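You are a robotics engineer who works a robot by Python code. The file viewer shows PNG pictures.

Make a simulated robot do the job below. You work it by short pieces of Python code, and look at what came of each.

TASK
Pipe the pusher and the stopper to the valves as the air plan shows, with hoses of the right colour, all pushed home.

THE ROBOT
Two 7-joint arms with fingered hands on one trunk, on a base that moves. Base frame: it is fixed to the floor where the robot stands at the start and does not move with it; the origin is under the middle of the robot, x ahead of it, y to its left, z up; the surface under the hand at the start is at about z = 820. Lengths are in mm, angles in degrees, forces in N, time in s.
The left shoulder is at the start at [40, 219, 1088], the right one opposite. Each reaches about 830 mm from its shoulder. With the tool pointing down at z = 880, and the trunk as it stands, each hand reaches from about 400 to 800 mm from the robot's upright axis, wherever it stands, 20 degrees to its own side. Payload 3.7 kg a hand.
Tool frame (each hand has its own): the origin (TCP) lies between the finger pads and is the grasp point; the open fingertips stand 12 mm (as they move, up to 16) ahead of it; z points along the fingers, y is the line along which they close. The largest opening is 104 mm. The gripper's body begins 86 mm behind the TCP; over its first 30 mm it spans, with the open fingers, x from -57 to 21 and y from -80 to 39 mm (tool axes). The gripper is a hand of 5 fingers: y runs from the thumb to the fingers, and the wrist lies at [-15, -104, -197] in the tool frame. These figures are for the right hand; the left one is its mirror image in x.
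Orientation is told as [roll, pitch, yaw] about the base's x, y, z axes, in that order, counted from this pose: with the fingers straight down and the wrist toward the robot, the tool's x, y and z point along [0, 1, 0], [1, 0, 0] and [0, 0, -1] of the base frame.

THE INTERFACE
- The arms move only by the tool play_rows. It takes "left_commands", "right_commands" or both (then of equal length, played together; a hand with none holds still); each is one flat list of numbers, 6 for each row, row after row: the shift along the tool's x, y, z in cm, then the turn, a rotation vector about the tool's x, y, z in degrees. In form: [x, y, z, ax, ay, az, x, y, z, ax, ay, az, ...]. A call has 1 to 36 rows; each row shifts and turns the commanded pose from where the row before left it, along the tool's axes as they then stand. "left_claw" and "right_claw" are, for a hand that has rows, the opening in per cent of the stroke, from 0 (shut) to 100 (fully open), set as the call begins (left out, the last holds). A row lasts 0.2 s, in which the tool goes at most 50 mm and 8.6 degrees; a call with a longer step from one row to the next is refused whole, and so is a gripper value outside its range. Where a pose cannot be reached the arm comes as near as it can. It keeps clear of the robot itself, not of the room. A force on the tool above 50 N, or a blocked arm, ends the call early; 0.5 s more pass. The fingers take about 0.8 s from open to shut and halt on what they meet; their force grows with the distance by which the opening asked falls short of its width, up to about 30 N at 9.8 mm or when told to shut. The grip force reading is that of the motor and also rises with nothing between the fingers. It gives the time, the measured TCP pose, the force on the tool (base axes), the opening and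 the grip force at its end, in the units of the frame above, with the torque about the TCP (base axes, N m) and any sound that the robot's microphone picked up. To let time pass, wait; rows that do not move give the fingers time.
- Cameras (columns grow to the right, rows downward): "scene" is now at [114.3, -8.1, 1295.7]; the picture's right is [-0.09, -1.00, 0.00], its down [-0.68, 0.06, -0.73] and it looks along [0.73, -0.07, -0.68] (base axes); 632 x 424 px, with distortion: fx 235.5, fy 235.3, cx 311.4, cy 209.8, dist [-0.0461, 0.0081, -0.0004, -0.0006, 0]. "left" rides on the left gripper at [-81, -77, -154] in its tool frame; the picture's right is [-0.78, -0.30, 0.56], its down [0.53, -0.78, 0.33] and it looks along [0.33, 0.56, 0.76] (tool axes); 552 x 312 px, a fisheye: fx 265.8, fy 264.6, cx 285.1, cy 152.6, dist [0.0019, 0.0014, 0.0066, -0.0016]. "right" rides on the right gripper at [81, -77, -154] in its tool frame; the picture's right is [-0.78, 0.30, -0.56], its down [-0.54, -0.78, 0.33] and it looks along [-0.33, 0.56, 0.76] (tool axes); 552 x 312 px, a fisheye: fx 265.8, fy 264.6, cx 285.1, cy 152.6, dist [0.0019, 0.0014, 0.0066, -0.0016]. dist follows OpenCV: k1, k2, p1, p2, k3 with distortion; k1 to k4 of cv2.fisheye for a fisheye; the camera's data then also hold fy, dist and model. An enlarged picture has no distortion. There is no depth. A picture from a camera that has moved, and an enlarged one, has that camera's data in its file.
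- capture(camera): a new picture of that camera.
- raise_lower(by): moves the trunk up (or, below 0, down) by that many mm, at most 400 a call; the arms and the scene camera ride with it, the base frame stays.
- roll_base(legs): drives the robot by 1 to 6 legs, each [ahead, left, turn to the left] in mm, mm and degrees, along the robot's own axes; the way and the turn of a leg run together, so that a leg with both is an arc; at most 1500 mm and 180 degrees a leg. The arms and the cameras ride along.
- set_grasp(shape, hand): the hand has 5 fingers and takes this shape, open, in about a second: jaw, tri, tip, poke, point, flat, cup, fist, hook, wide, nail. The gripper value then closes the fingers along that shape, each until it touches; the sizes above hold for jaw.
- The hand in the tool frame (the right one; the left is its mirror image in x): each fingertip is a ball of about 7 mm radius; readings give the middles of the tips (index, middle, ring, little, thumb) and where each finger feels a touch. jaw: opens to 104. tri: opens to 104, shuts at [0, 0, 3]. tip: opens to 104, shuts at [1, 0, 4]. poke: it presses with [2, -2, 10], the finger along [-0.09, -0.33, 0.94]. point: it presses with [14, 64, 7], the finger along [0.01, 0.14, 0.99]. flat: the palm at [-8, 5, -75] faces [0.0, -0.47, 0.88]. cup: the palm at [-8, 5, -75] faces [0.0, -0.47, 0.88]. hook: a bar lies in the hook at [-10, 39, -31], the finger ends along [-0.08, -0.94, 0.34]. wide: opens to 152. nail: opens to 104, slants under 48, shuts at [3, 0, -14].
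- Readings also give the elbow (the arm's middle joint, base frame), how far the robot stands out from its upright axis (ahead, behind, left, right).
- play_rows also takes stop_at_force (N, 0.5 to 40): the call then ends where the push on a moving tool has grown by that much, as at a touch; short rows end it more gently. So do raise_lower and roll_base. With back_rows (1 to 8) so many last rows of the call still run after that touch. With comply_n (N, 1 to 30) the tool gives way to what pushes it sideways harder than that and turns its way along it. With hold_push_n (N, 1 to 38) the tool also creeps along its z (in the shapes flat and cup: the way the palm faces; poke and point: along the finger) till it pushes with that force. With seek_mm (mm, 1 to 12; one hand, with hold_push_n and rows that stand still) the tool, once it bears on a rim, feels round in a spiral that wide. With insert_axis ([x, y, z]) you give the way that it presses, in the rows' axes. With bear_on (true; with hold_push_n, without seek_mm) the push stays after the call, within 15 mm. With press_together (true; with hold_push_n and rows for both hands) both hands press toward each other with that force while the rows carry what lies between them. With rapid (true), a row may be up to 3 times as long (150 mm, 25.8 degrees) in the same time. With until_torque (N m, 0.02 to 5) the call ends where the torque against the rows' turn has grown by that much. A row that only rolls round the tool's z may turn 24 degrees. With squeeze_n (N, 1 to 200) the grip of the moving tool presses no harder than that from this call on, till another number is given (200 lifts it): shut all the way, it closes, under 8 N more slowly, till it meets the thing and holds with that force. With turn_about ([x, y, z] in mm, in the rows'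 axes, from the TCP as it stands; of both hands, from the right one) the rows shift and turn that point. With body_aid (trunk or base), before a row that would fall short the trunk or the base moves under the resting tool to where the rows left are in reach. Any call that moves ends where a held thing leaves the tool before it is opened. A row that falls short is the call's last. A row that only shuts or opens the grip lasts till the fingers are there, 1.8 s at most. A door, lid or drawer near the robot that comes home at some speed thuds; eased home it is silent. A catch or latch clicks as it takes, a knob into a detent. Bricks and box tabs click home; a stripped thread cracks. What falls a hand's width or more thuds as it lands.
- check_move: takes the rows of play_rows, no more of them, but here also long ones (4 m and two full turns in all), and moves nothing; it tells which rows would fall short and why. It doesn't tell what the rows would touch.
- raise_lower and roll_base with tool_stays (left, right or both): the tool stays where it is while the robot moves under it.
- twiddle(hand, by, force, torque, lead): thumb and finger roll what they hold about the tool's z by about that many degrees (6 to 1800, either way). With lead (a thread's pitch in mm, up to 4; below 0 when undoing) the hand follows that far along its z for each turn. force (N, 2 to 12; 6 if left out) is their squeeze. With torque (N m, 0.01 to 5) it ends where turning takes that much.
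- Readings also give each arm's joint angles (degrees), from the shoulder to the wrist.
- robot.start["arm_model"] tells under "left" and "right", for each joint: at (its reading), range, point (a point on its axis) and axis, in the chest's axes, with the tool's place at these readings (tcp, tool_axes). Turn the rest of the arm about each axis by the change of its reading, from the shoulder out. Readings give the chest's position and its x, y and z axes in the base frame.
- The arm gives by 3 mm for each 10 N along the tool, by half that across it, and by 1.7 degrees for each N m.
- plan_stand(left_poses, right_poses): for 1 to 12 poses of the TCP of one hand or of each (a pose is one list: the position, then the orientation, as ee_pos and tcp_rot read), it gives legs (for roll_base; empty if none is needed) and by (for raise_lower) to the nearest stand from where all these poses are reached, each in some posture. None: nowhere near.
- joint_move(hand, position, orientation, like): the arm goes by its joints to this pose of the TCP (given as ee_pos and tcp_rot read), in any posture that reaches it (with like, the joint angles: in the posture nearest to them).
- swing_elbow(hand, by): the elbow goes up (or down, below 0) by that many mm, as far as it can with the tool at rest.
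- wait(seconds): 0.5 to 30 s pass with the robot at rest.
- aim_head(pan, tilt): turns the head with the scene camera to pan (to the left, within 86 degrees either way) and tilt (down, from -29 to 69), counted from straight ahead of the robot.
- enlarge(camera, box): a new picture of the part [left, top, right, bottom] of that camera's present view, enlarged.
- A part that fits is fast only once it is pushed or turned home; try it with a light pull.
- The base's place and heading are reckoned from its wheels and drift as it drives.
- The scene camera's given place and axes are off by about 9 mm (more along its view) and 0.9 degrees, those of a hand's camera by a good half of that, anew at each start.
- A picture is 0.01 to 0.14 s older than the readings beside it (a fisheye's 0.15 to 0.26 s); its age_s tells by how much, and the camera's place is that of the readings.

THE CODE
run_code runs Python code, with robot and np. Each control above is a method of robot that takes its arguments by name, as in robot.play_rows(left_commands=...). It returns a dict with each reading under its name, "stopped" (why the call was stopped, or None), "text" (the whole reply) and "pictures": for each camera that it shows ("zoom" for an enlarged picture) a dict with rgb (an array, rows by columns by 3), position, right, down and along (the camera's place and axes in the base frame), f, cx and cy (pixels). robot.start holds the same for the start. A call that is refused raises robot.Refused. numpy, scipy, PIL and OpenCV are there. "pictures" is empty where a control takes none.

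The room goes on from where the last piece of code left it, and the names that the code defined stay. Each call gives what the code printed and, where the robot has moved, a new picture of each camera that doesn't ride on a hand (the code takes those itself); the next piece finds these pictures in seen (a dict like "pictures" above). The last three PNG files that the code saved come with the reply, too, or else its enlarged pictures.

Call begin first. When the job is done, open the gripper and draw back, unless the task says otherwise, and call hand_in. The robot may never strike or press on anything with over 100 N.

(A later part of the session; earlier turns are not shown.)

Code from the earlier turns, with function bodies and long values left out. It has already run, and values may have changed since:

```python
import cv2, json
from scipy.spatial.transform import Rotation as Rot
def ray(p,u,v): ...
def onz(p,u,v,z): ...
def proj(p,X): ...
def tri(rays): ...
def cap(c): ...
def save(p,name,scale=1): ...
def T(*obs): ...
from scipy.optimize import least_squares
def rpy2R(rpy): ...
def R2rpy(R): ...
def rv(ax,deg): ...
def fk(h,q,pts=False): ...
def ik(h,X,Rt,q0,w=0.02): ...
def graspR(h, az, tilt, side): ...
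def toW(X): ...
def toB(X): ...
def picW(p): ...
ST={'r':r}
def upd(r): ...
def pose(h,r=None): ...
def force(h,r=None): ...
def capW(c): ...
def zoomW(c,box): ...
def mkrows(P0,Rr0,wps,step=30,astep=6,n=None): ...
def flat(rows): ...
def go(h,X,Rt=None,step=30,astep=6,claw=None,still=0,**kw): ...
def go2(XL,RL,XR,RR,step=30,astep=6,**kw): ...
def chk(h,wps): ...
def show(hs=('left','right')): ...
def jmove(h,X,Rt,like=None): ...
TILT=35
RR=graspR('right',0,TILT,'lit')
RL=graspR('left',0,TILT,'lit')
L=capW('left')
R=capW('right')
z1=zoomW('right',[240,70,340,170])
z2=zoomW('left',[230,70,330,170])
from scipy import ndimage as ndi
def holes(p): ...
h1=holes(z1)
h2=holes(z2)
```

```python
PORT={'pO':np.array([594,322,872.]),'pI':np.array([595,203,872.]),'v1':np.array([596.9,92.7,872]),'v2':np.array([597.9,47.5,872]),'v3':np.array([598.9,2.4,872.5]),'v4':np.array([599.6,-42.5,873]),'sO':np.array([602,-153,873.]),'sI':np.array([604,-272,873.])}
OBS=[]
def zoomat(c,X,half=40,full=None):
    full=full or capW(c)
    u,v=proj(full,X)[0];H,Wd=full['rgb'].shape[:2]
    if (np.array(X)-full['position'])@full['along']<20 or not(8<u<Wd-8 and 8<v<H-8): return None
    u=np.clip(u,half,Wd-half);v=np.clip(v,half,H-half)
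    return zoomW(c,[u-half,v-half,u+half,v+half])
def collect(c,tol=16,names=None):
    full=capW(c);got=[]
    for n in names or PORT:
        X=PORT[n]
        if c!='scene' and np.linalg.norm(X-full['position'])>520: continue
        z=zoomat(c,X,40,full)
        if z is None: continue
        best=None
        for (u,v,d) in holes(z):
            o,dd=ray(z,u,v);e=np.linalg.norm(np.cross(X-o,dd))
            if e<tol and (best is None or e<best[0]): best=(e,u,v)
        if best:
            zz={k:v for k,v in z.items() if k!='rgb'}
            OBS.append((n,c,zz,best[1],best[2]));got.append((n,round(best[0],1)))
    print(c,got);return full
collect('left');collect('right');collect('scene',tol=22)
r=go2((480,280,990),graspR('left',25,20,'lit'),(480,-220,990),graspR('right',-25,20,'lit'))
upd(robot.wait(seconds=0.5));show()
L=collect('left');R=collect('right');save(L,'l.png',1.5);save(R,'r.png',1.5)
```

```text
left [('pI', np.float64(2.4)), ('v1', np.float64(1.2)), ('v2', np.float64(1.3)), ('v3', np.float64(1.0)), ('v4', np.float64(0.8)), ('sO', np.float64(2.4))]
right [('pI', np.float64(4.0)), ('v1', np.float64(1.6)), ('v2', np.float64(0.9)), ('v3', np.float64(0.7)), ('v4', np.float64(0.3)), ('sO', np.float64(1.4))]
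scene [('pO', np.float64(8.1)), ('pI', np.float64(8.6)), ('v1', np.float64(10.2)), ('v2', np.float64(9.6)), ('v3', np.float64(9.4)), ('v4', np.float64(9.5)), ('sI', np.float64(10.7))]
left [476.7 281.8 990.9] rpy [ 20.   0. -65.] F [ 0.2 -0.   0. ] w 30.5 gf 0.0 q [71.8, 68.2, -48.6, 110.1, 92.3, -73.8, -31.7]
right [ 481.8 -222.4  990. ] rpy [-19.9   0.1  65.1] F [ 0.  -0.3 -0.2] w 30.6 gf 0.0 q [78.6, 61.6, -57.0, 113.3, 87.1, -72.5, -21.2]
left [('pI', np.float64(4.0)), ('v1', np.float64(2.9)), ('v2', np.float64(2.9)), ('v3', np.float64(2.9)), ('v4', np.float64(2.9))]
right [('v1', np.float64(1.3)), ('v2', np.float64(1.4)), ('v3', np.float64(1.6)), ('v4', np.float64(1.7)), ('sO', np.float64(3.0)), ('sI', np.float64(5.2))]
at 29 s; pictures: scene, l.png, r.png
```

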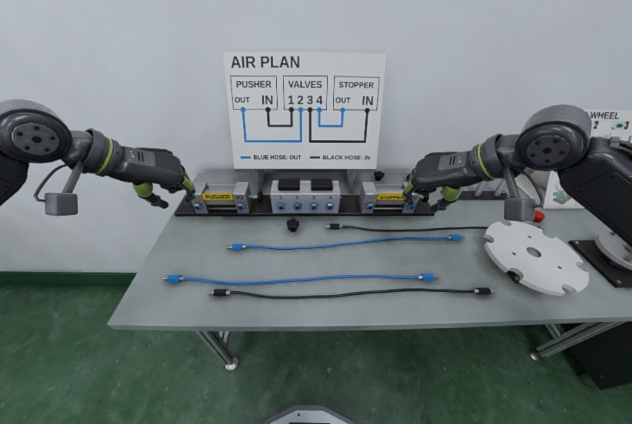

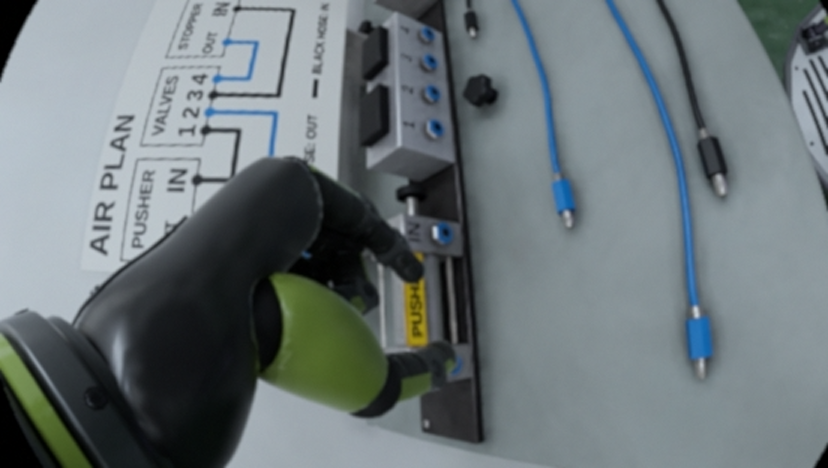

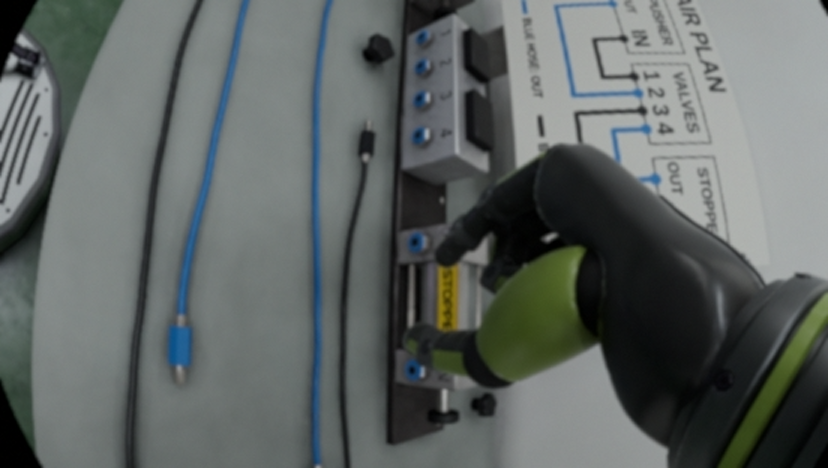

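```python
def mir(X,rpy): return np.array([X[0],-X[1],X[2]]),rpy2R([-rpy[0],rpy[1],-rpy[2]])
views=[((500,-230,960),[-10,-25,20]),((510,-180,950),[0,-45,0]),((520,-270,940),[-40,-15,60]),((540,-130,930),[-35,20,85]),((520,-330,950),[-35,0,90])]
for X,rpy in views:
    XL,RLm=mir(X,rpy);XL=XL+np.array([0,50,0])
    c1=chk('right',[(X,rpy2R(rpy))]);c2=chk('left',[(XL,RLm)])
    if not(c1.startswith('every') and c2.startswith('every')): print('skip',X,c1[:200],c2[:200]);continue
    go2(XL,RLm,X,rpy2R(rpy));upd(robot.wait(seconds=0.5));show()
    L=collect('left');R=collect('right')
save(L,'l.png',1.5);save(R,'r.png',1.5)
```

```text
left [501.4 279.  960.1] rpy [ 10.2 -24.9 -20.2] F [ 0.3 -0.3 -0.5] w 30.5 gf 0.1 q [54.1, 76.1, -48.0, 127.7, 44.8, -52.3, 38.5]
right [ 499.7 -228.3  960.3] rpy [ -9.7 -24.9  19.6] F [-0.1 -0.1  0.1] w 30.6 gf 0.1 q [60.7, 68.0, -54.7, 130.9, 38.1, -61.7, 45.8]
left [('pO', np.float64(4.5)), ('pI', np.float64(3.2)), ('v1', np.float64(2.0)), ('v2', np.float64(2.1)), ('v3', np.float64(2.6))]
right [('v2', np.float64(6.8)), ('v3', np.float64(6.6)), ('v4', np.float64(6.5)), ('sO', np.float64(6.4)), ('sI', np.float64(5.5))]
left [510.9 229.9 951.2] rpy [ -0.2 -44.7   0.5] F [-0.4  0.2 -0.1] w 30.5 gf 0.1 q [37.8, 61.9, -47.3, 135.9, -5.3, -66.3, 73.6]
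right [ 509.2 -180.7  949.8] rpy [ -0.2 -44.9   0.3] F [-0.1 -0.1  0.1] w 30.6 gf 0.0 q [47.2, 53.9, -58.7, 136.0, -8.4, -75.2, 73.9]
left [('pI', np.float64(7.2)), ('v1', np.float64(6.8)), ('v2', np.float64(6.8)), ('v3', np.float64(7.0)), ('v4', np.float64(7.3))]
right [('v1', np.float64(9.4)), ('v2', np.float64(9.3)), ('v3', np.float64(9.0)), ('v4', np.float64(8.5)), ('sO', np.float64(7.8))]
left [520.6 318.4 940. ] rpy [ 40.2 -15.1 -60. ] F [ 0.1  0.2 -0.3] w 30.5 gf 0.0 q [60.8, 83.0, -62.0, 117.7, 69.4, -27.7, -24.8]
right [ 520.8 -269.5  939.8] rpy [-40.3 -15.4  60. ] F [ 0.  -0.2  0.2] w 30.6 gf 0.0 q [71.0, 77.5, -72.5, 122.1, 53.0, -32.1, -6.5]
left [('pO', np.float64(3.9)), ('pI', np.float64(2.2)), ('v1', np.float64(1.7))]
right [('v4', np.float64(3.5)), ('sO', np.float64(3.6)), ('sI', np.float64(2.2))]
left [539.4 180.8 929.5] rpy [ 35.3  20.  -85. ] F [-0.1  0.1 -0.3] w 30.5 gf 0.2 q [79.6, 47.7, -69.1, 107.1, 71.6, -73.0, -44.4]
right [ 539.5 -130.8  928.8] rpy [-34.8  20.2  85.1] F [-0.1  0.4 -0.1] w 30.6 gf 0.0 q [89.4, 41.5, -82.1, 105.7, 72.3, -68.2, -35.7]
left [('pI', np.float64(1.3)), ('v1', np.float64(2.6)), ('v2', np.float64(2.6)), ('v3', np.float64(2.3)), ('v4', np.float64(2.1)), ('sO', np.float64(3.4))]
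right [('pI', np.float64(4.9)), ('v1', np.float64(3.8)), ('v2', np.float64(2.9)), ('v3', np.float64(2.5)), ('sO', np.float64(2.3))]
left [521.5 382.2 950.3] rpy [ 35.   -0.1 -89.9] F [-0.3 -0.3  0.1] w 30.5 gf 0.0 q [65.6, 74.7, -53.7, 88.4, 116.7, -65.7, -94.6]
right [ 520.4 -329.6  948.6] rpy [-35.1  -0.1  89.9] F [ 0.2  0.1 -0.1] w 30.6 gf 0.1 q [75.6, 74.3, -67.0, 96.4, 114.9, -57.9, -86.8]
left [('pO', np.float64(5.0)), ('pI', np.float64(4.0)), ('v1', np.float64(2.5)), ('v2', np.float64(2.5))]
right [('v3', np.float64(3.6)), ('v4', np.float64(3.7)), ('sO', np.float64(3.9)), ('sI', np.float64(3.6))]
at 42 s; pictures: scene, l.png, r.png
```

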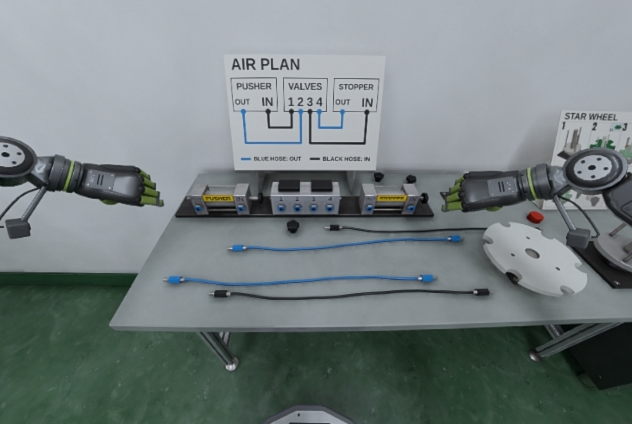

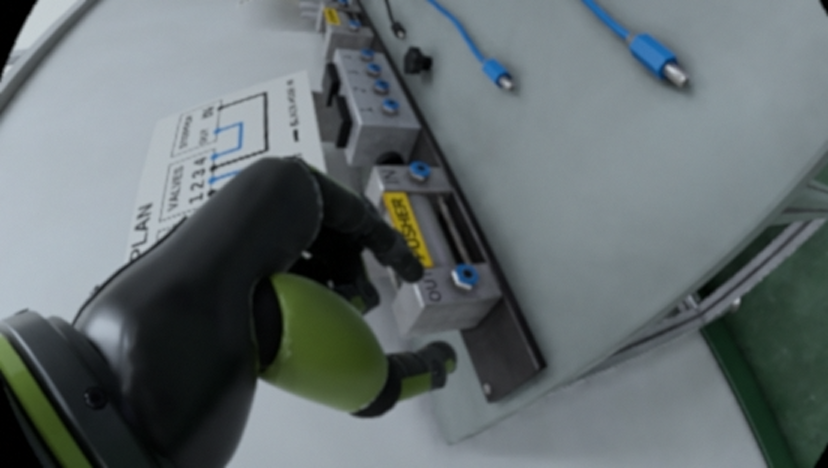

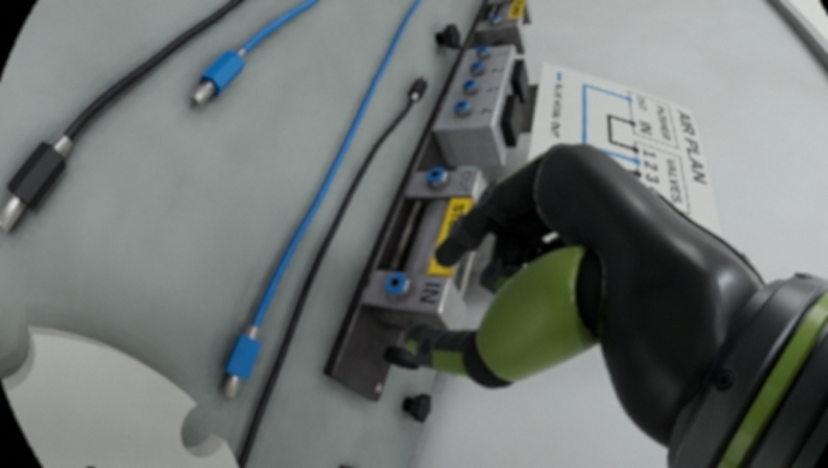

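```python
names=list(PORT)
CAL={'left':np.zeros(6),'right':np.zeros(6),'scene':np.zeros(6)}
def corr(p,cal=None):
    cal=CAL[p['cam']] if cal is None else cal
    C=np.stack([p['right'],p['down'],p['along']],1)
    U,_,Vt=np.linalg.svd(C);C=U@Vt
    C2=C@Rot.from_rotvec(np.radians(cal[3:])).as_matrix()
    q=dict(p);q['position']=p['position']+C@cal[:3];q['right'],q['down'],q['along']=C2.T
    return q
def res(x,raw=False):
    cal={'left':x[:6],'right':x[6:12],'scene':x[12:18]};P=x[18:].reshape(-1,3);out=[]
    for n,c,z,u,v in OBS:
        q=corr(z,cal[c]);X=P[names.index(n)]
        e=(proj(q,X)[0]-[u,v])/q['f']*((X-q['position'])@q['along'])
        out.append(e)
    if raw: return np.array(out)
    return np.r_[np.ravel(out)/0.5,x[:3]/4,x[3:6]/0.5,x[6:9]/4,x[9:12]/0.5,x[12:15]/8,x[15:18]/0.8]
x0=np.r_[np.zeros(18),np.ravel([PORT[n] for n in names])]
s=least_squares(res,x0,loss='soft_l1')
np.set_printoptions(precision=2)
print(s.x[:18].reshape(3,6))
for n,X in zip(names,s.x[18:].reshape(-1,3)): print(n,X)
e=res(s.x,True);print('rms',np.sqrt((e**2).mean()))
for (n,c,z,u,v),ee in zip(OBS,e): print(c[0],n,ee,end=' | ')
```

```text
[[ 3.16 -1.09  8.3   0.05  0.34 -0.22]
 [-6.59 -0.41 -3.95 -1.09  0.24  0.31]
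 [-6.66 -0.96  0.82  0.16  0.14 -0.92]]
pO [598.84 322.09 862.81]
pI [599.87 201.94 863.97]
v1 [602.2   89.5  864.58]
v2 [603.25  44.63 864.59]
v3 [604.47  -0.49 864.74]
v4 [605.4  -45.65 864.81]
sO [ 607.74 -158.66  865.38]
sI [ 612.62 -278.9   863.88]
rms 0.6225939295058927
l pI [0.29 1.11] | l v1 [0.07 1.46] | l v2 [0.23 1.85] | l v3 [0.16 2.1 ] | l v4 [0.3  2.38] | l sO [0.15 2.93] | r pI [-1.06  0.84] | r v1 [-0.71  0.27] | r v2 [-0.74  0.11] | r v3 [-0.69  0.03] | r v4 [-0.77 -0.16] | r sO [-0.66 -0.58] | s pO [ 0.2  -0.21] | s pI [-0.17  0.23] | s v1 [-0.19 -0.03] | s v2 [-0.13  0.11] | s v3 [ 0.08 -0.04] | s v4 [0.21 0.06] | s sI [-0.02 -0.13] | l pI [-0.45 -1.02] | l v1 [-0.17 -0.66] | l v2 [-0.15 -0.47] | l v3 [ 0.01 -0.19] | l v4 [ 0.23 -0.12] | r v1 [0.05 0.19] | r v2 [0.01 0.23] | r v3 [-0.04  0.32] | r v4 [-0.06  0.53] | r sO [-0.21  0.64] | r sI [-0.25  0.18] | l pO [0.04 0.12] | l pI [0.52 0.3 ] | l v1 [ 0.8  -0.05] | l v2 [0.9  0.13] | l v3 [0.98 0.04] | r v2 [ 0.65 -0.1 ] | r v3 [0.99 0.09] | r v4 [1.  0.1] | r sO [1.4  0.22] | r sI [ 0.57 -0.45] | l pI [-0.71 -0.56] | l v1 [-0.67 -0.61] | l v2 [-0.7  -0.53] | l v3 [-0.53 -0.6 ] | l v4 [-0.13 -0.67] | r v1 [-0.42  0.48] | r v2 [-0.56  0.22] | r v3 [-0.38  0.17] | r v4 [-0.33  0.12] | r sO [ 0.03 -0.15] | l pO [0.31 0.79] | l pI [0.48 0.74] | l v1 [0.43 0.98] | r v4 [ 0.82 -0.14] | r sO [0.89 0.15] | r sI [-0.2 -0.1] | l pI [-0.43 -0.05] | l v1 [-0.27 -0.02] | l v2 [-0.06  0.07] | l v3 [0.01 0.09] | l v4 [0.17 0.03] | l sO [ 0.14 -0.23] | r pI [ 0.19 -0.24] | r v1 [ 0.23 -0.18] | r v2 [ 0.12 -0.24] | r v3 [ 0.05 -0.12] | r sO [-0.04 -0.17] | l pO [-0.45 -0.23] | l pI [-0.43 -0.76] | l v1 [-0.44 -0.47] | l v2 [-0.28 -0.24] | r v3 [ 0.49 -1.37] | r v4 [ 0.39 -1.33] | r sO [ 0.53 -0.99] | r sI [-0.22 -0.16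] |
at 42 s; pictures: none, as the robot has not moved
```

```python
OBS=OBS[6:]   # first left view was taken while the arm still settled
s=least_squares(res,s.x,loss='soft_l1')
print(s.x[:18].reshape(3,6),np.sqrt((res(s.x,True)**2).mean()))
CAL={'left':s.x[:6].copy(),'right':s.x[6:12].copy(),'scene':s.x[12:18].copy()}
for n,X in zip(names,s.x[18:].reshape(-1,3)): PORT[n]=X.copy();print(n,X)
np.set_printoptions(precision=1)
def C_(c): return corr(capW(c))
def Z_(c,X,half=40):
    full=C_(c);z=zoomat(c,X,half,full)
    return None if z is None else corr(z)
TILT=30
print(chk('left',[((493,200,900),graspR('left',90,TILT,'lit'))]))
go('left',(493,200,900),graspR('left',90,TILT,'lit'))
go('right',(500,-120,950),graspR('right',0,TILT,'lit'))
upd(robot.wait(seconds=0.5));show()
L=C_('left');save(L,'l.png',1.5)
za=Z_('left',(493,187,826),45);zb=Z_('scene',(493,187,826),25)
save(za,'a.png');save(zb,'b.png')
```

```text
[[ 2.94 -0.68  9.44  0.09  0.38 -0.24]
 [-6.7  -0.52 -4.09 -1.12  0.25  0.33]
 [-9.07 -1.04  0.82  0.16  0.32 -0.9 ]] 0.4576967345250352
pO [598.98 322.05 862.9 ]
pI [600.26 202.31 863.81]
v1 [602.69  89.93 864.35]
v2 [603.75  45.06 864.3 ]
v3 [605.1   -0.09 864.37]
v4 [606.09 -45.23 864.37]
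sO [ 608.7  -158.56  864.72]
sI [ 612.7  -278.99  863.75]
every row is in reach
left fingertips at the last pose, as now bent (base frame): [[714.0, 381.0, 896.0], [683.0, 372.0, 945.0], [683.0, 382.0, 961.0], [685.0, 389.0, 972.0], [670.0, 395.0, 897.0]]
left [491.8 199.4 899. ] rpy [30.2  0.1 -0.2] F [ 0.3 -0.2 -0.3] w 30.5 gf 0.0 q [70.8, 34.9, -69.5, 115.2, 31.1, -114.2, 48.4]
right [ 500.7 -117.8  951. ] rpy [-29.9  -0.1  90. ] F [ 0. -0.  0.] w 30.6 gf 0.1 q [83.0, 52.3, -73.4, 112.0, 87.8, -55.7, -40.8]
at 48 s; pictures: scene, l.png, a.png, b.png
```

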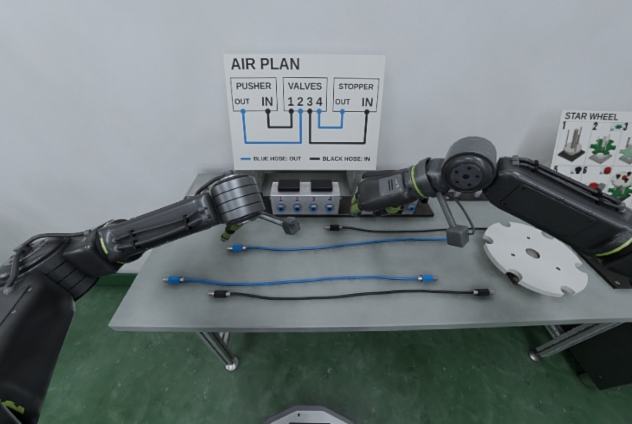

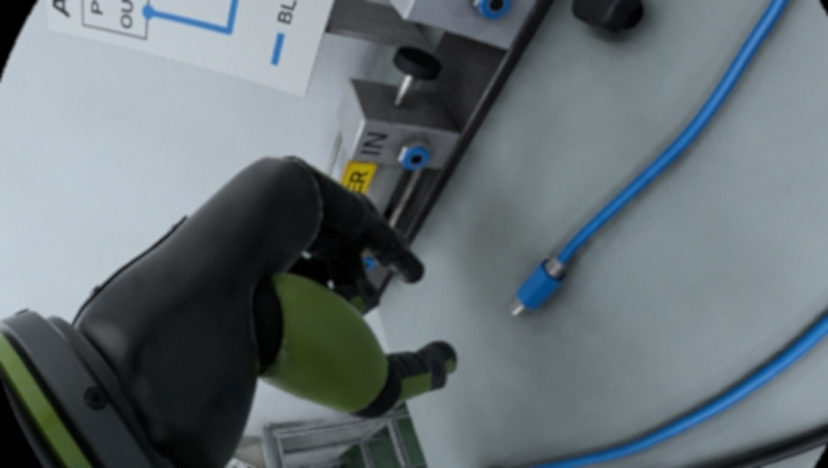

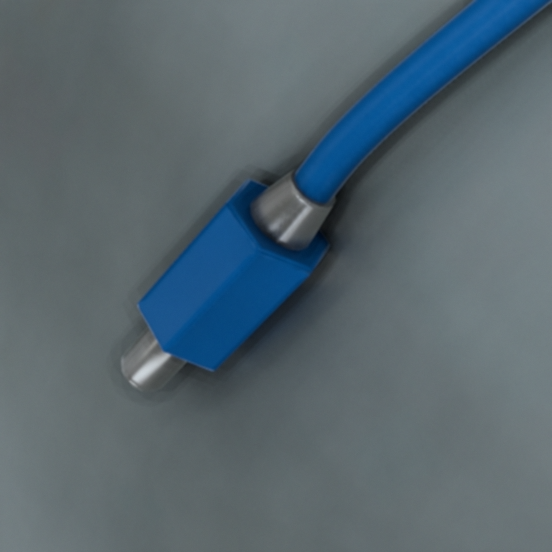

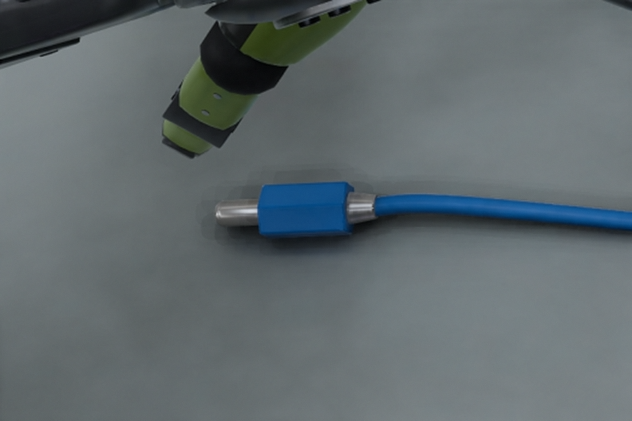

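```python
A,e1=T((za,135,376),(zb,216,213));B,e2=T((za,314,188),(zb,376,207));print(A,e1,B,e2,np.linalg.norm(A-B))
def online(p,u,v,A,B):
    o,d=ray(p,u,v);a=(B-A)/np.linalg.norm(B-A)
    M=np.stack([a,-d],1);s_=np.linalg.lstsq(M,o-A,rcond=None)[0]
    return s_[0],np.linalg.norm(A+a*s_[0]-o-d*s_[1])
for uv in [(260,210),(351,208),(300,183),(300,236),(240,200),(240,225),(450,196),(450,215)]: print(uv,np.round(online(zb,*uv,A,B),1))
for uv in [(251,179),(330,247),(137,305),(214,372)]: print(uv,np.round(online(za,*uv,A,B),1))
print('corner',T((za,251,179),(zb,345,182)),T((za,137,305),(zb,264,185)))
zk1=Z_('scene',(556,50,835),20);zk2=Z_('right',(556,50,835),35)
save(zk1,'a.png');save(zk2,'b.png')
```

```text
[491.8 218.5 827. ] [0. 0.] [494.7 170.5 827.2] [0.1 0.1] 48.1008960173911
(260, 210) [13.2  0.5]
(351, 208) [40.5  0. ]
(300, 183) [25.1  8.2]
(300, 236) [25.3  7.8]
(240, 200) [7.1 3.7]
(240, 225) [7.2 3.8]
(450, 196) [70.4  2.6]
(450, 215) [70.4  3.2]
(251, 179) [42.7  7. ]
(330, 247) [42.8  7. ]
(137, 305) [11.3  7. ]
(214, 372) [12.1  8. ]
corner (array([504.8, 182.1, 824.8]), array([1.3, 1.3])) (array([496.4, 203.4, 834.9]), array([0.1, 0.1]))
at 48 s; pictures: a.png, b.png
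```

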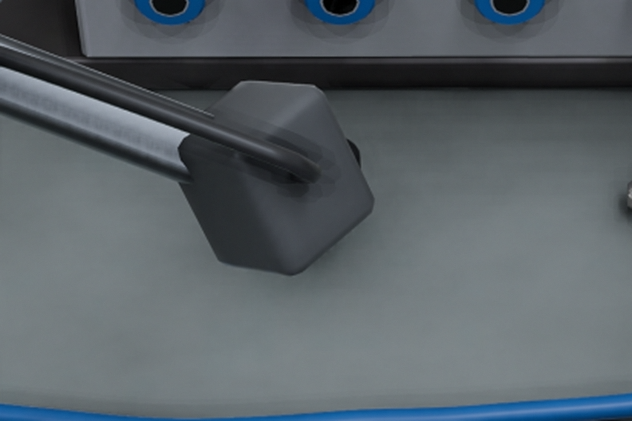

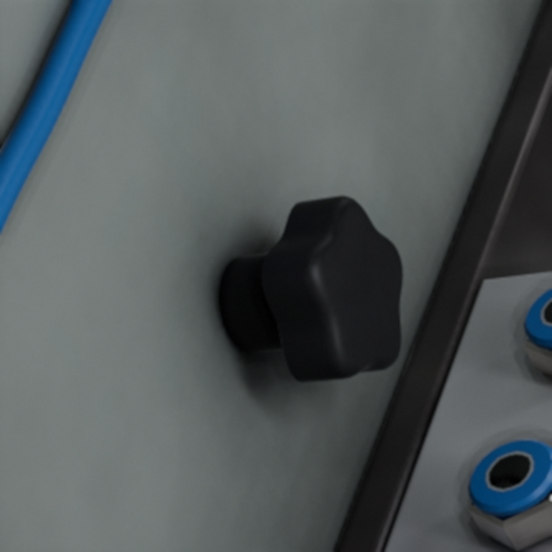

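```python
print('knob top',T((zk2,356,285),(corr(z2),440,228)), 'base',onz(zk2,245,303,820))
TILT=25
def pinch(h):
    f=np.array(ST['r'][h+'_fingertips']);return (f[0]+f[4])/2
print(ST['r']['left_fingertips'])
a_=(A-B)/np.linalg.norm(A-B);az=np.degrees(np.arctan2(a_[1],a_[0]));G=A-a_*29;print(az,G)
Rg=graspR('left',az,TILT,'lit');PC={'left':np.array([0.5,-0.8,3.5]),'right':np.array([-0.5,-0.8,3.5])}
Xg=G-Rg@PC['left']
print(chk('left',[(Xg+[0,0,20],Rg),(Xg,Rg)]))
go('left',Xg+[0,0,20],Rg,still=2);go('left',Xg+[0,0,14],Rg,still=2);show(['left'])
za=Z_('left',G,45);zb=Z_('scene',G,25)
def mark(p,pts,col=(255,0,0)):
    im=np.ascontiguousarray(p['rgb']).copy()
    for u,v in proj(p,pts): cv2.drawMarker(im,(int(round(u)),int(round(v))),col,cv2.MARKER_CROSS,9,1)
    return im
def tipsW(h):
    P,R=pose(h);return np.array([P+R@np.array(f) for f in ST['r'][h+'_fingertips']])[[0,4]]
save(mark(za,np.r_[tipsW('left'),[A,B,G]]),'a.png');save(mark(zb,np.r_[tipsW('left'),[A,B,G]]),'b.png')
```

```text
knob top (array([561.1,  54.4, 846.8]), array([0.1, 0.1])) base [563.1  55.3 820. ]
[[-0.1, 22.9, 4.0], [9.4, -4.7, -46.4], [24.8, -7.2, -56.6], [37.4, -8.3, -61.4], [-0.4, -24.1, 2.3]]
93.50310675220443 [493.5 189.6 827.1]
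every row is in reach
left fingertips at the last pose, as now bent (base frame): [[713.0, 370.0, 827.0], [684.0, 363.0, 877.0], [684.0, 375.0, 892.0], [685.0, 383.0, 903.0], [668.0, 381.0, 828.0]]
left [494.3 187.6 844.7] rpy [24.6 -0.3  3.9] F [ 0.  -0.3  0.1] w 30.5 gf 0.0 q [64.5, 34.3, -71.0, 112.4, 27.1, -108.8, 56.3]
at 50 s; pictures: scene, a.png, b.png
```

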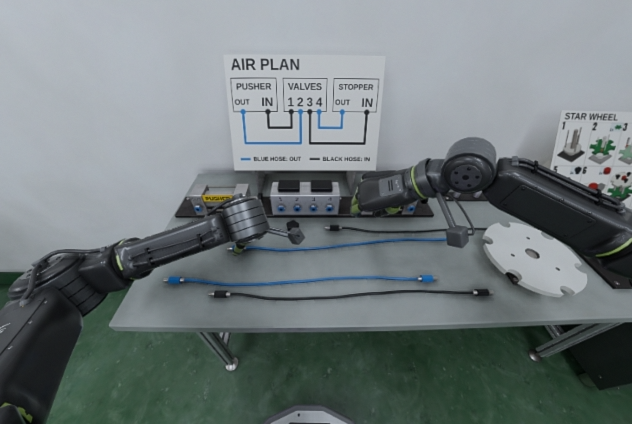

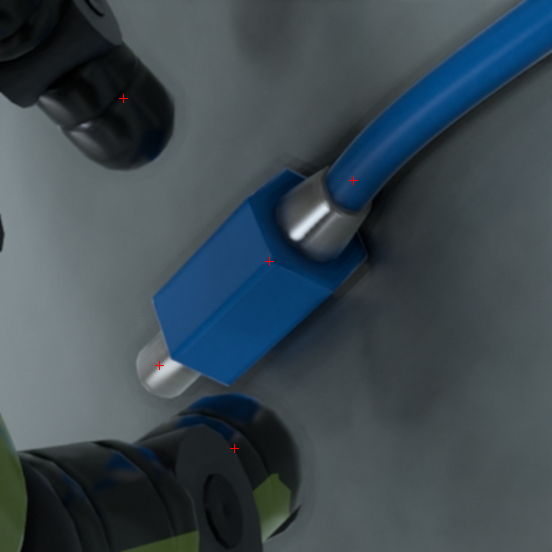

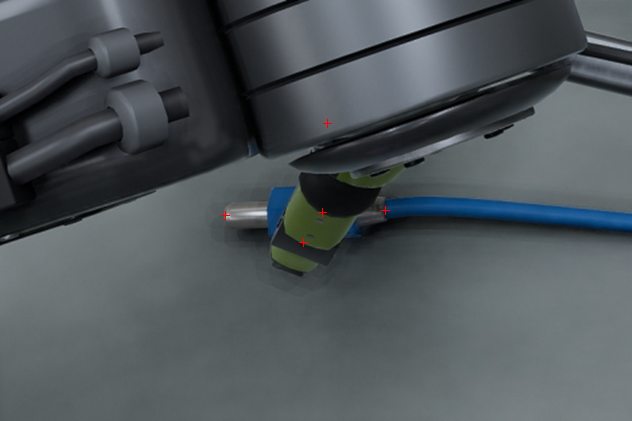

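```python
r=go('left',Xg+[0,0,-4],Rg,step=1.5,stop_at_force=2)
print(r['text']);print(tipsW('left'));show(['left'])
```

```text
STOPPED: stopped in row 11 (left hand): the force on the tool changed by as much as was asked; the commanded pose now lies on the row's line, as far along as the tool got
t: 52.6
left_ee_pos: [690.4, 374.8, 833.9]
left_tcp_rot: [25.0, -0.1, -14.5]
left_force: [0.1, -0.6, 0.8]
left_ft_torque: [0.03, 0.05, 0.03]
left_gripper_width: 31.2
left_gripper_force: 0.1
left_shape: tip
left_fingertips: [[-0.1, 22.9, 4.0], [9.4, -4.7, -46.4], [24.8, -7.2, -56.6], [37.4, -8.3, -61.4], [-0.4, -24.1, 2.3]]
left_touch: [-, -, -, -, [-2.8, -26.9, 11.6]]
left_joint angles: [63.3, 34.4, -71.9, 111.9, 25.8, -107.4, 56.2]
left_elbow: [553.0, 623.8, 975.6]
right_ee_pos: [600.9, 81.4, 950.9]
right_tcp_rot: [-29.9, -0.1, 72.0]
right_force: [0.4, -0.2, 0.0]
right_ft_torque: [-0.04, -0.02, 0.01]
right_gripper_width: 30.6
right_gripper_force: 0.0
right_shape: tip
right_fingertips: [[1.0, 22.8, 3.8], [-9.2, -2.4, -47.7], [-24.1, -6.9, -55.6], [-36.8, -7.9, -62.2], [-0.1, -24.4, 2.6]]
right_joint angles: [82.8, 52.3, -73.4, 112.0, 87.7, -55.6, -40.8]
right_elbow: [257.0, -164.3, 1072.7]
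left joints allow a turn about the tool's z of: [220.0, -120.0]
trunk travel left (down, up): [-329.0, 142.0]
robot x, y, heading: [162.7, 348.2, -18.0]
stands out: [544.0, 384.0, 452.0, 530.0]
chest position: [164.8, 348.4, 1091.6]
chest axes: [[0.9507, -0.31, -0.0019], [0.31, 0.9507, 0.0003], [0.0017, -0.0009, 1.0]]
head pan, tilt: [0.0, 42.0]
stopped in row 11 (left hand): the force on the tool changed by as much as was asked; the commanded pose now lies on the row's line, as far along as the tool got
[[516.4 191.  830.3]
 [469.6 187.2 831.6]]
left [493.7 188.1 833.9] rpy [25.  -0.1  3.5] F [ 0.3 -0.5  0.8] w 31.2 gf 0.1 q [63.3, 34.4, -71.9, 111.9, 25.8, -107.4, 56.2]
at 53 s; pictures: scene
```

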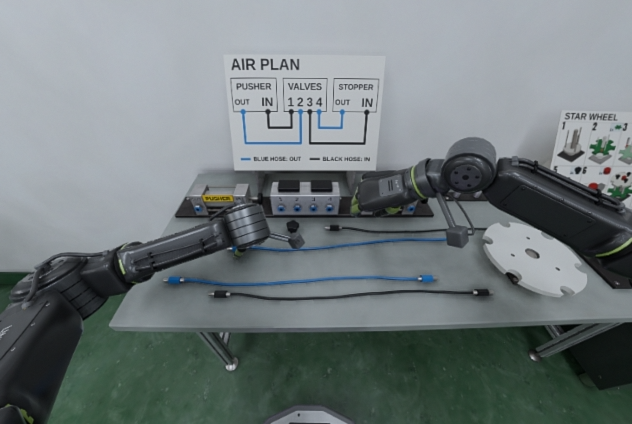

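```python
r=upd(robot.play_rows(left_commands=[0]*6*6,left_claw=0,squeeze_n=15))
def fing(h):
    r=ST['r'];print('tips',r[h+'_fingertips'][0],r[h+'_fingertips'][4],'touch',r.get(h+'_touch'))
show(['left']);fing('left')
za=Z_('left',G,45);save(mark(za,np.r_[tipsW('left'),[A,B,G]]),'a.png')
P,R_=pose('left');go('left',P+[0,0,25],None,step=6,still=2);show(['left']);fing('left')
za=Z_('left',G+[0,0,25],45);save(mark(za,np.r_[tipsW('left'),np.array([A,B,G])+[0,0,25]]),'b.png')
```

```text
left [495.  188.3 833.5] rpy [25.  -0.2  3.5] F [ 0.1 -0.1  1.2] w 11.1 gf 4.9 q [63.4, 34.2, -71.9, 111.7, 25.8, -107.4, 56.1]
tips [-1.1, 13.7, 4.4] [-0.2, -13.3, 3.1] touch [[-2.0, 8.0, 5.9], None, None, None, [-1.3, -8.9, 5.8]]
STOPPED: stopped in row 5 (left hand): the held thing left the tool; the commanded pose is now the measured one
left [493.7 188.2 850.1] rpy [25.  -0.2  3.5] F [-1.1 -0.2 -0.3] w 0.2 gf 8.4 q [64.7, 34.1, -70.4, 112.6, 27.3, -109.4, 55.2]
tips [-0.5, 6.5, 4.3] [-0.2, -7.0, 3.0] touch None
at 56 s; pictures: scene, a.png, b.png
```

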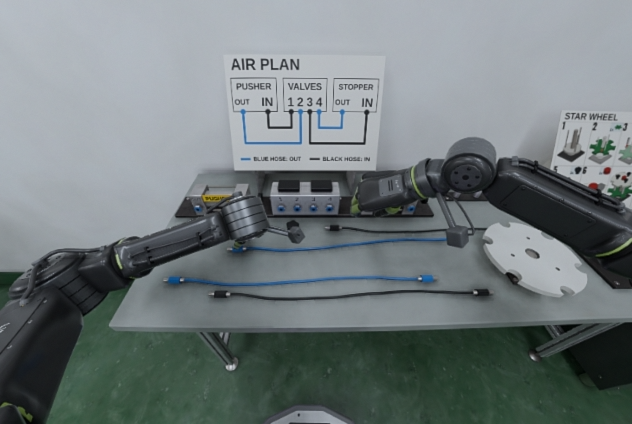

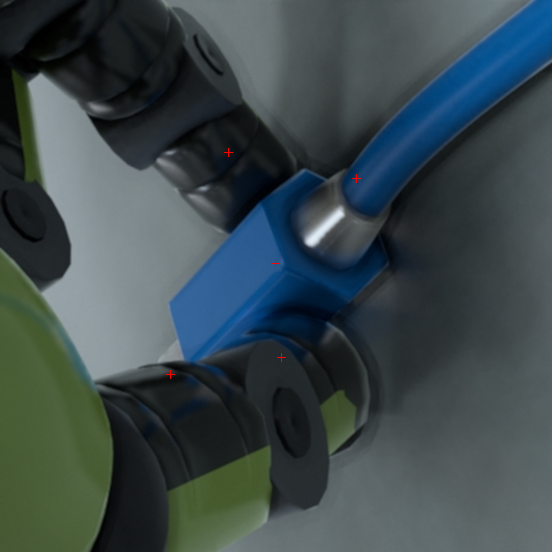

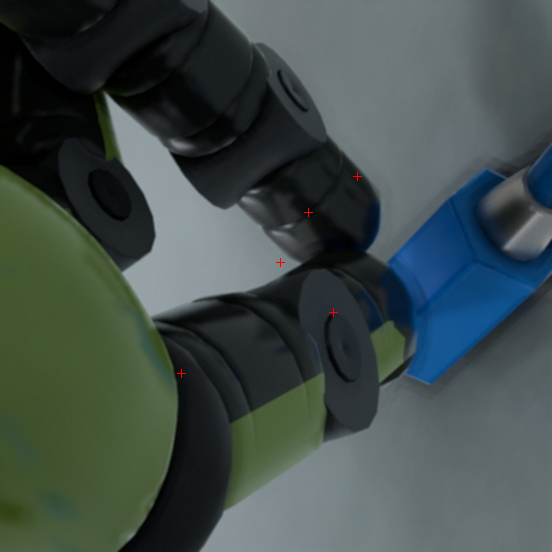

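```python
P,R_=pose('left');go('left',P+[0,20,60],graspR('left',90,0,'lit'),step=15)
upd(robot.set_grasp(shape='nail',hand='left'));fing('left')
ims=[]
for c in (45,28,15):
    upd(robot.play_rows(left_commands=[0]*6*5,left_claw=c));print(c,ST['r']['left_gripper_width']);fing('left')
    z=Z_('left',pose('left')[0]+[0,0,10],70);ims.append(mark(z,tipsW('left')))
save(np.hstack(ims),'a.png')
show()
zb=Z_('scene',G,25);save(mark(zb,[A,B,G]),'b.png')
z=Z_('right',pose('left')[0],40)
if z is not None: save(mark(z,tipsW('left')),'c.png')
```

```text
tips [0.0, 51.6, 3.6] [-0.2, -56.0, 3.0] touch None
45 46.1
tips [-0.6, 29.8, -14.4] [-1.0, -31.1, -14.9] touch None
28 28.9
tips [-2.1, 22.0, -14.1] [-2.2, -22.9, -14.8] touch None
15 16.4
tips [-2.9, 14.9, -13.9] [-3.6, -15.9, -14.8] touch None
left [494.7 206.1 909.4] rpy [0. 0. 0.] F [0.2 0.2 0. ] w 16.4 gf 0.0 q [60.7, 48.7, -50.0, 118.0, 48.5, -92.6, 53.0]
right [ 499.2 -118.2  951. ] rpy [-29.9   0.   90. ] F [ 0.1  0.  -0. ] w 30.6 gf 0.2 q [82.8, 52.3, -73.4, 111.9, 87.7, -55.6, -40.8]
at 65 s; pictures: scene, a.png, b.png, c.png
```

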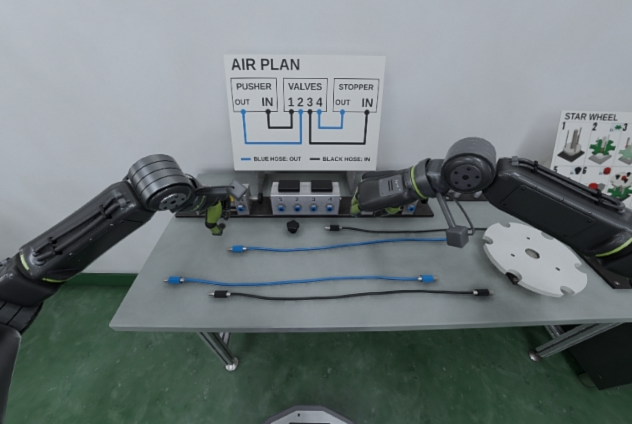

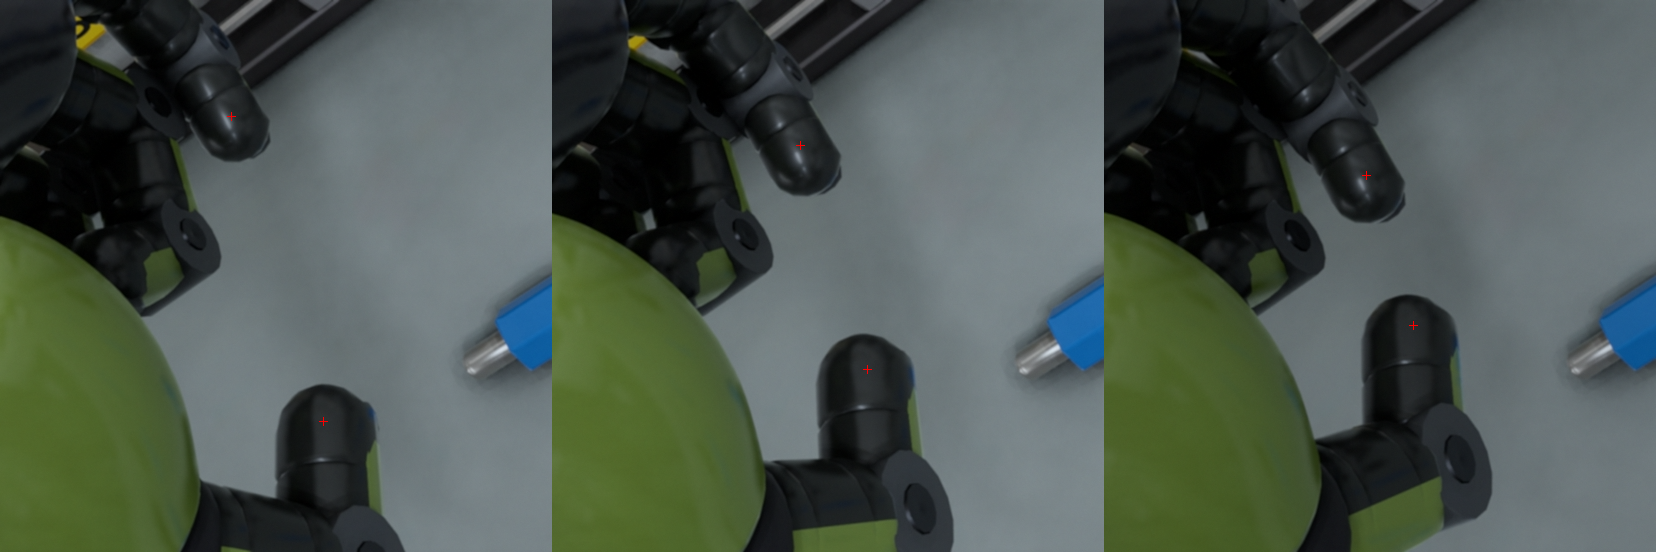

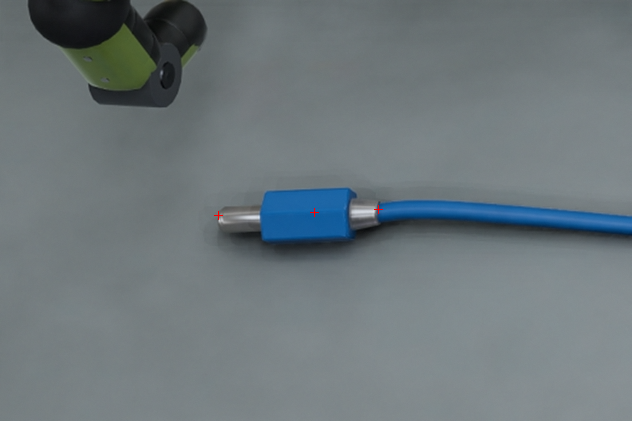

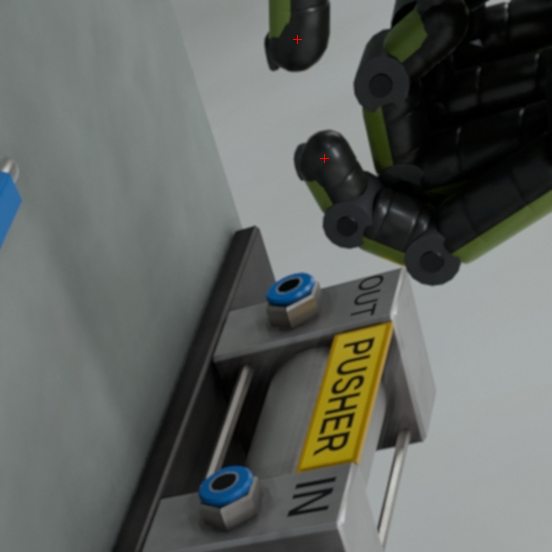

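```python
upd(robot.play_rows(left_commands=[0]*6*4,left_claw=27))
TILT=30
PC={'left':np.array([-3.0,-0.5,-14.4]),'right':np.array([3.0,-0.5,-14.4])}
G=G+[-0.7,-0.4,0]
Rg=graspR('left',az,TILT,'lit');Xg=G-Rg@PC['left']
print(chk('left',[(Xg+[0,0,20],Rg),(Xg,Rg)]))
go('left',Xg+[0,0,25],Rg,still=2);go('left',Xg+[0,0,10],Rg,still=2)
r=go('left',Xg+[0,0,-4],Rg,step=1.5,stop_at_force=2)
show(['left']);fing('left');print(tipsW('left'))
za=Z_('left',G,55);save(mark(za,np.r_[tipsW('left'),[G]]),'a.png')
```

```text
every row is in reach
left fingertips at the last pose, as now bent (base frame): [[711.0, 373.0, 828.0], [685.0, 372.0, 862.0], [684.0, 382.0, 878.0], [685.0, 389.0, 889.0], [669.0, 383.0, 829.0]]
STOPPED: stopped in row 8 (left hand): the force on the tool changed by as much as was asked; the commanded pose now lies on the row's line, as far along as the tool got
left [493.8 199.2 817.3] rpy [30.  -0.1  3.3] F [-0.5 -0.1  0.2] w 27.7 gf 0.0 q [62.0, 33.7, -74.2, 110.1, 21.8, -108.4, 54.2]
tips [-1.5, 21.4, -14.3] [-1.9, -21.9, -14.5] touch [[-6.7, 17.2, -6.7], None, None, None, None]
[[515.6 192.  829. ]
 [472.4 189.1 828.9]]
at 71 s; pictures: scene, a.png
```

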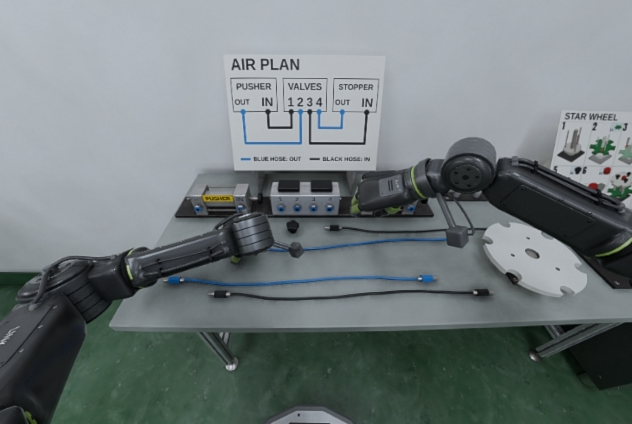

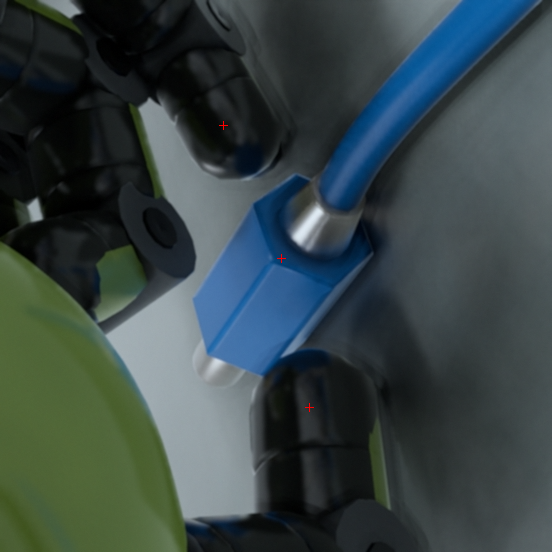

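```python
P,R_=pose('left');dn=[float(v) for v in R_.T@np.array([0,0,-1.])]
try:
    r=upd(robot.play_rows(left_commands=[0]*6*4,hold_push_n=3,insert_axis=dn))
except robot.Refused as e:
    print(e);r=upd(robot.play_rows(left_commands=[0]*6*4,hold_push_n=3))
show(['left']);fing('left');print(tipsW('left'))
r=upd(robot.play_rows(left_commands=[0]*6*8,left_claw=0,squeeze_n=5,hold_push_n=3))
show(['left']);fing('left');print(tipsW('left'))
za=Z_('left',G,55);save(mark(za,np.r_[tipsW('left'),[G]]),'a.png')
```

```text
left [494.  199.4 817. ] rpy [30.  -0.2  3.4] F [ 0.  -0.3  2.6] w 27.6 gf 0.2 q [61.9, 33.7, -74.2, 110.1, 21.7, -108.3, 54.2]
tips [-1.5, 21.4, -14.3] [-1.9, -21.9, -14.5] touch [[-6.3, 17.6, -6.5], None, None, None, None]
[[515.8 192.2 828.7]
 [472.6 189.2 828.5]]
left [493.6 199.4 817.4] rpy [29.9 -0.1  3.3] F [ 0.3 -0.2  3.5] w 12.3 gf 4.9 q [61.9, 33.7, -74.1, 110.2, 21.8, -108.3, 54.1]
tips [-3.1, 12.9, -13.9] [-2.9, -15.0, -15.1] touch [[-3.9, 8.6, -12.2], None, None, None, [-4.3, -8.7, -12.9]]
[[507.1 190.5 827.9]
 [479.2 188.5 829. ]]
at 75 s; pictures: scene, a.png
```

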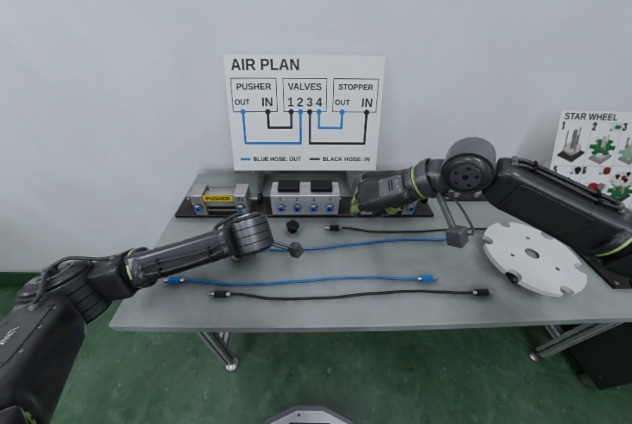

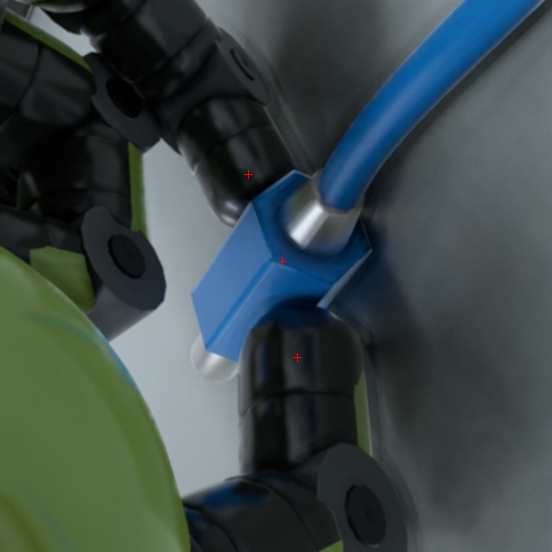

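```python
P,R_=pose('left');r=go('left',P+[0,0,8],None,step=4,still=3);show(['left']);fing('left')
za=Z_('left',G+[0,0,8],55);save(mark(za,np.r_[tipsW('left'),[G+[0,0,8]]]),'a.png')
if ST['r']['left_gripper_width']>8:
    r=upd(robot.play_rows(left_commands=[0]*6*8,left_claw=0,squeeze_n=15));show(['left']);fing('left')
    za=Z_('left',G+[0,0,8],55);save(mark(za,np.r_[tipsW('left'),[G+[0,0,8]]]),'b.png')
```

```text
left [494.3 199.4 823.5] rpy [30.1  0.   3.3] F [ 0.   0.1 -0.3] w 12.0 gf 3.1 q [62.4, 33.6, -73.6, 110.6, 22.3, -109.3, 53.8]
tips [-3.8, 12.9, -13.4] [-2.9, -15.0, -15.1] touch [[-4.7, 8.3, -13.1], None, None, None, [-4.6, -8.9, -12.8]]
left [494.4 199.4 823.5] rpy [30.1  0.   3.3] F [-0.2  0.1 -0.2] w 11.1 gf 6.4 q [62.4, 33.6, -73.6, 110.6, 22.3, -109.3, 53.8]
tips [-3.4, 11.8, -14.3] [-2.9, -15.0, -15.1] touch [[-2.8, 7.4, -12.7], None, None, None, [-3.9, -9.5, -12.0]]
at 77 s; pictures: scene, a.png, b.png
```

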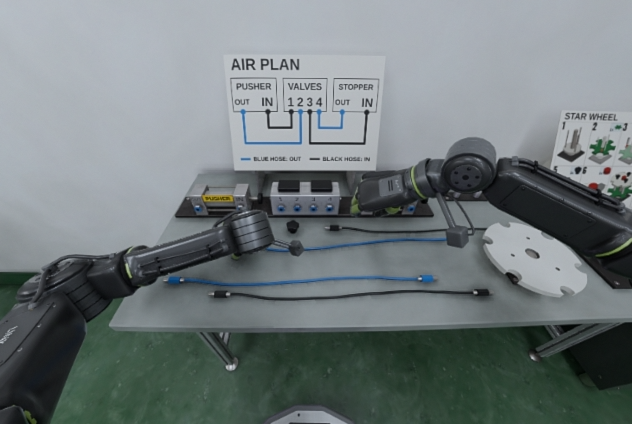

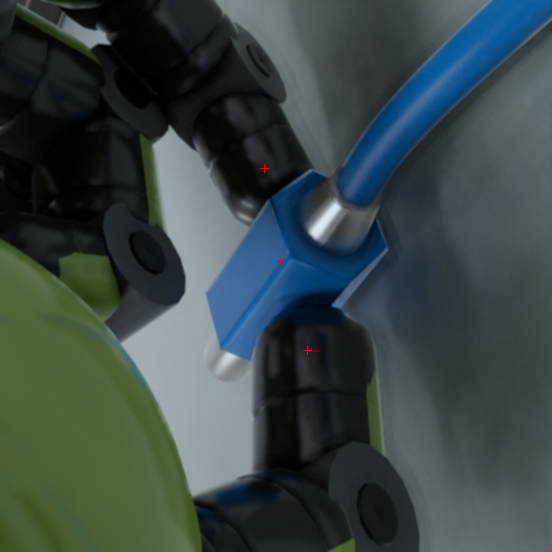

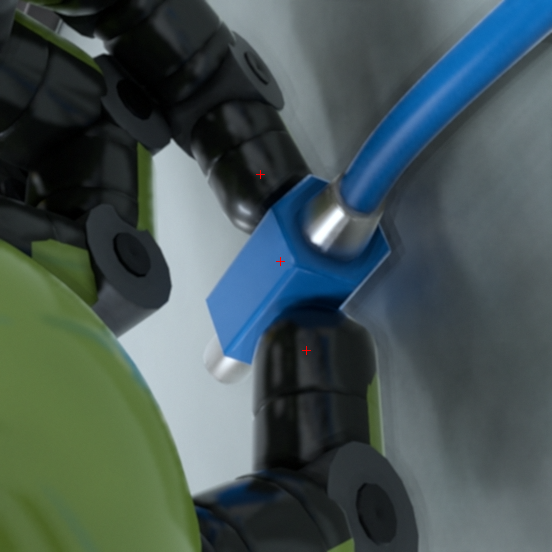

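```python
r=upd(robot.play_rows(left_commands=[0]*6*10,left_claw=0,squeeze_n=200));show(['left']);fing('left')
za=Z_('left',G+[0,0,8],55);save(mark(za,np.r_[tipsW('left'),[G+[0,0,8]]]),'a.png')
if ST['r']['left_gripper_width']>8:
    P,R_=pose('left');r=go('left',P+[-5,5,25],None,step=6,still=3);show(['left']);fing('left')
    Gn=tipsW('left').mean(0)
    za=Z_('left',Gn,55);save(mark(za,np.r_[tipsW('left'),[Gn]]),'b.png')
    zc=Z_('right',Gn,30)
    if zc is not None: save(mark(zc,np.r_[tipsW('left'),[Gn]]),'c.png')
```

```text
left [494.3 199.3 823.6] rpy [30.1  0.   3.3] F [ 0.2 -0.2 -0.2] w 8.8 gf 13.0 q [62.4, 33.6, -73.6, 110.6, 22.3, -109.3, 53.8]
tips [-3.2, 11.3, -13.3] [-2.2, -14.5, -13.8] touch [[-2.4, 7.2, -11.5], None, None, None, [-3.7, -10.3, -12.2]]
left [489.1 203.3 849.5] rpy [30.1  0.   3.3] F [-0.2  0.1 -0.2] w 8.8 gf 13.5 q [64.2, 34.7, -71.4, 113.1, 24.6, -112.0, 52.3]
tips [-3.2, 11.3, -13.3] [-2.2, -14.5, -13.8] touch [[-3.1, 7.1, -12.5], None, None, None, [-5.0, -9.5, -12.0]]
at 81 s; pictures: scene, a.png, b.png, c.png
```

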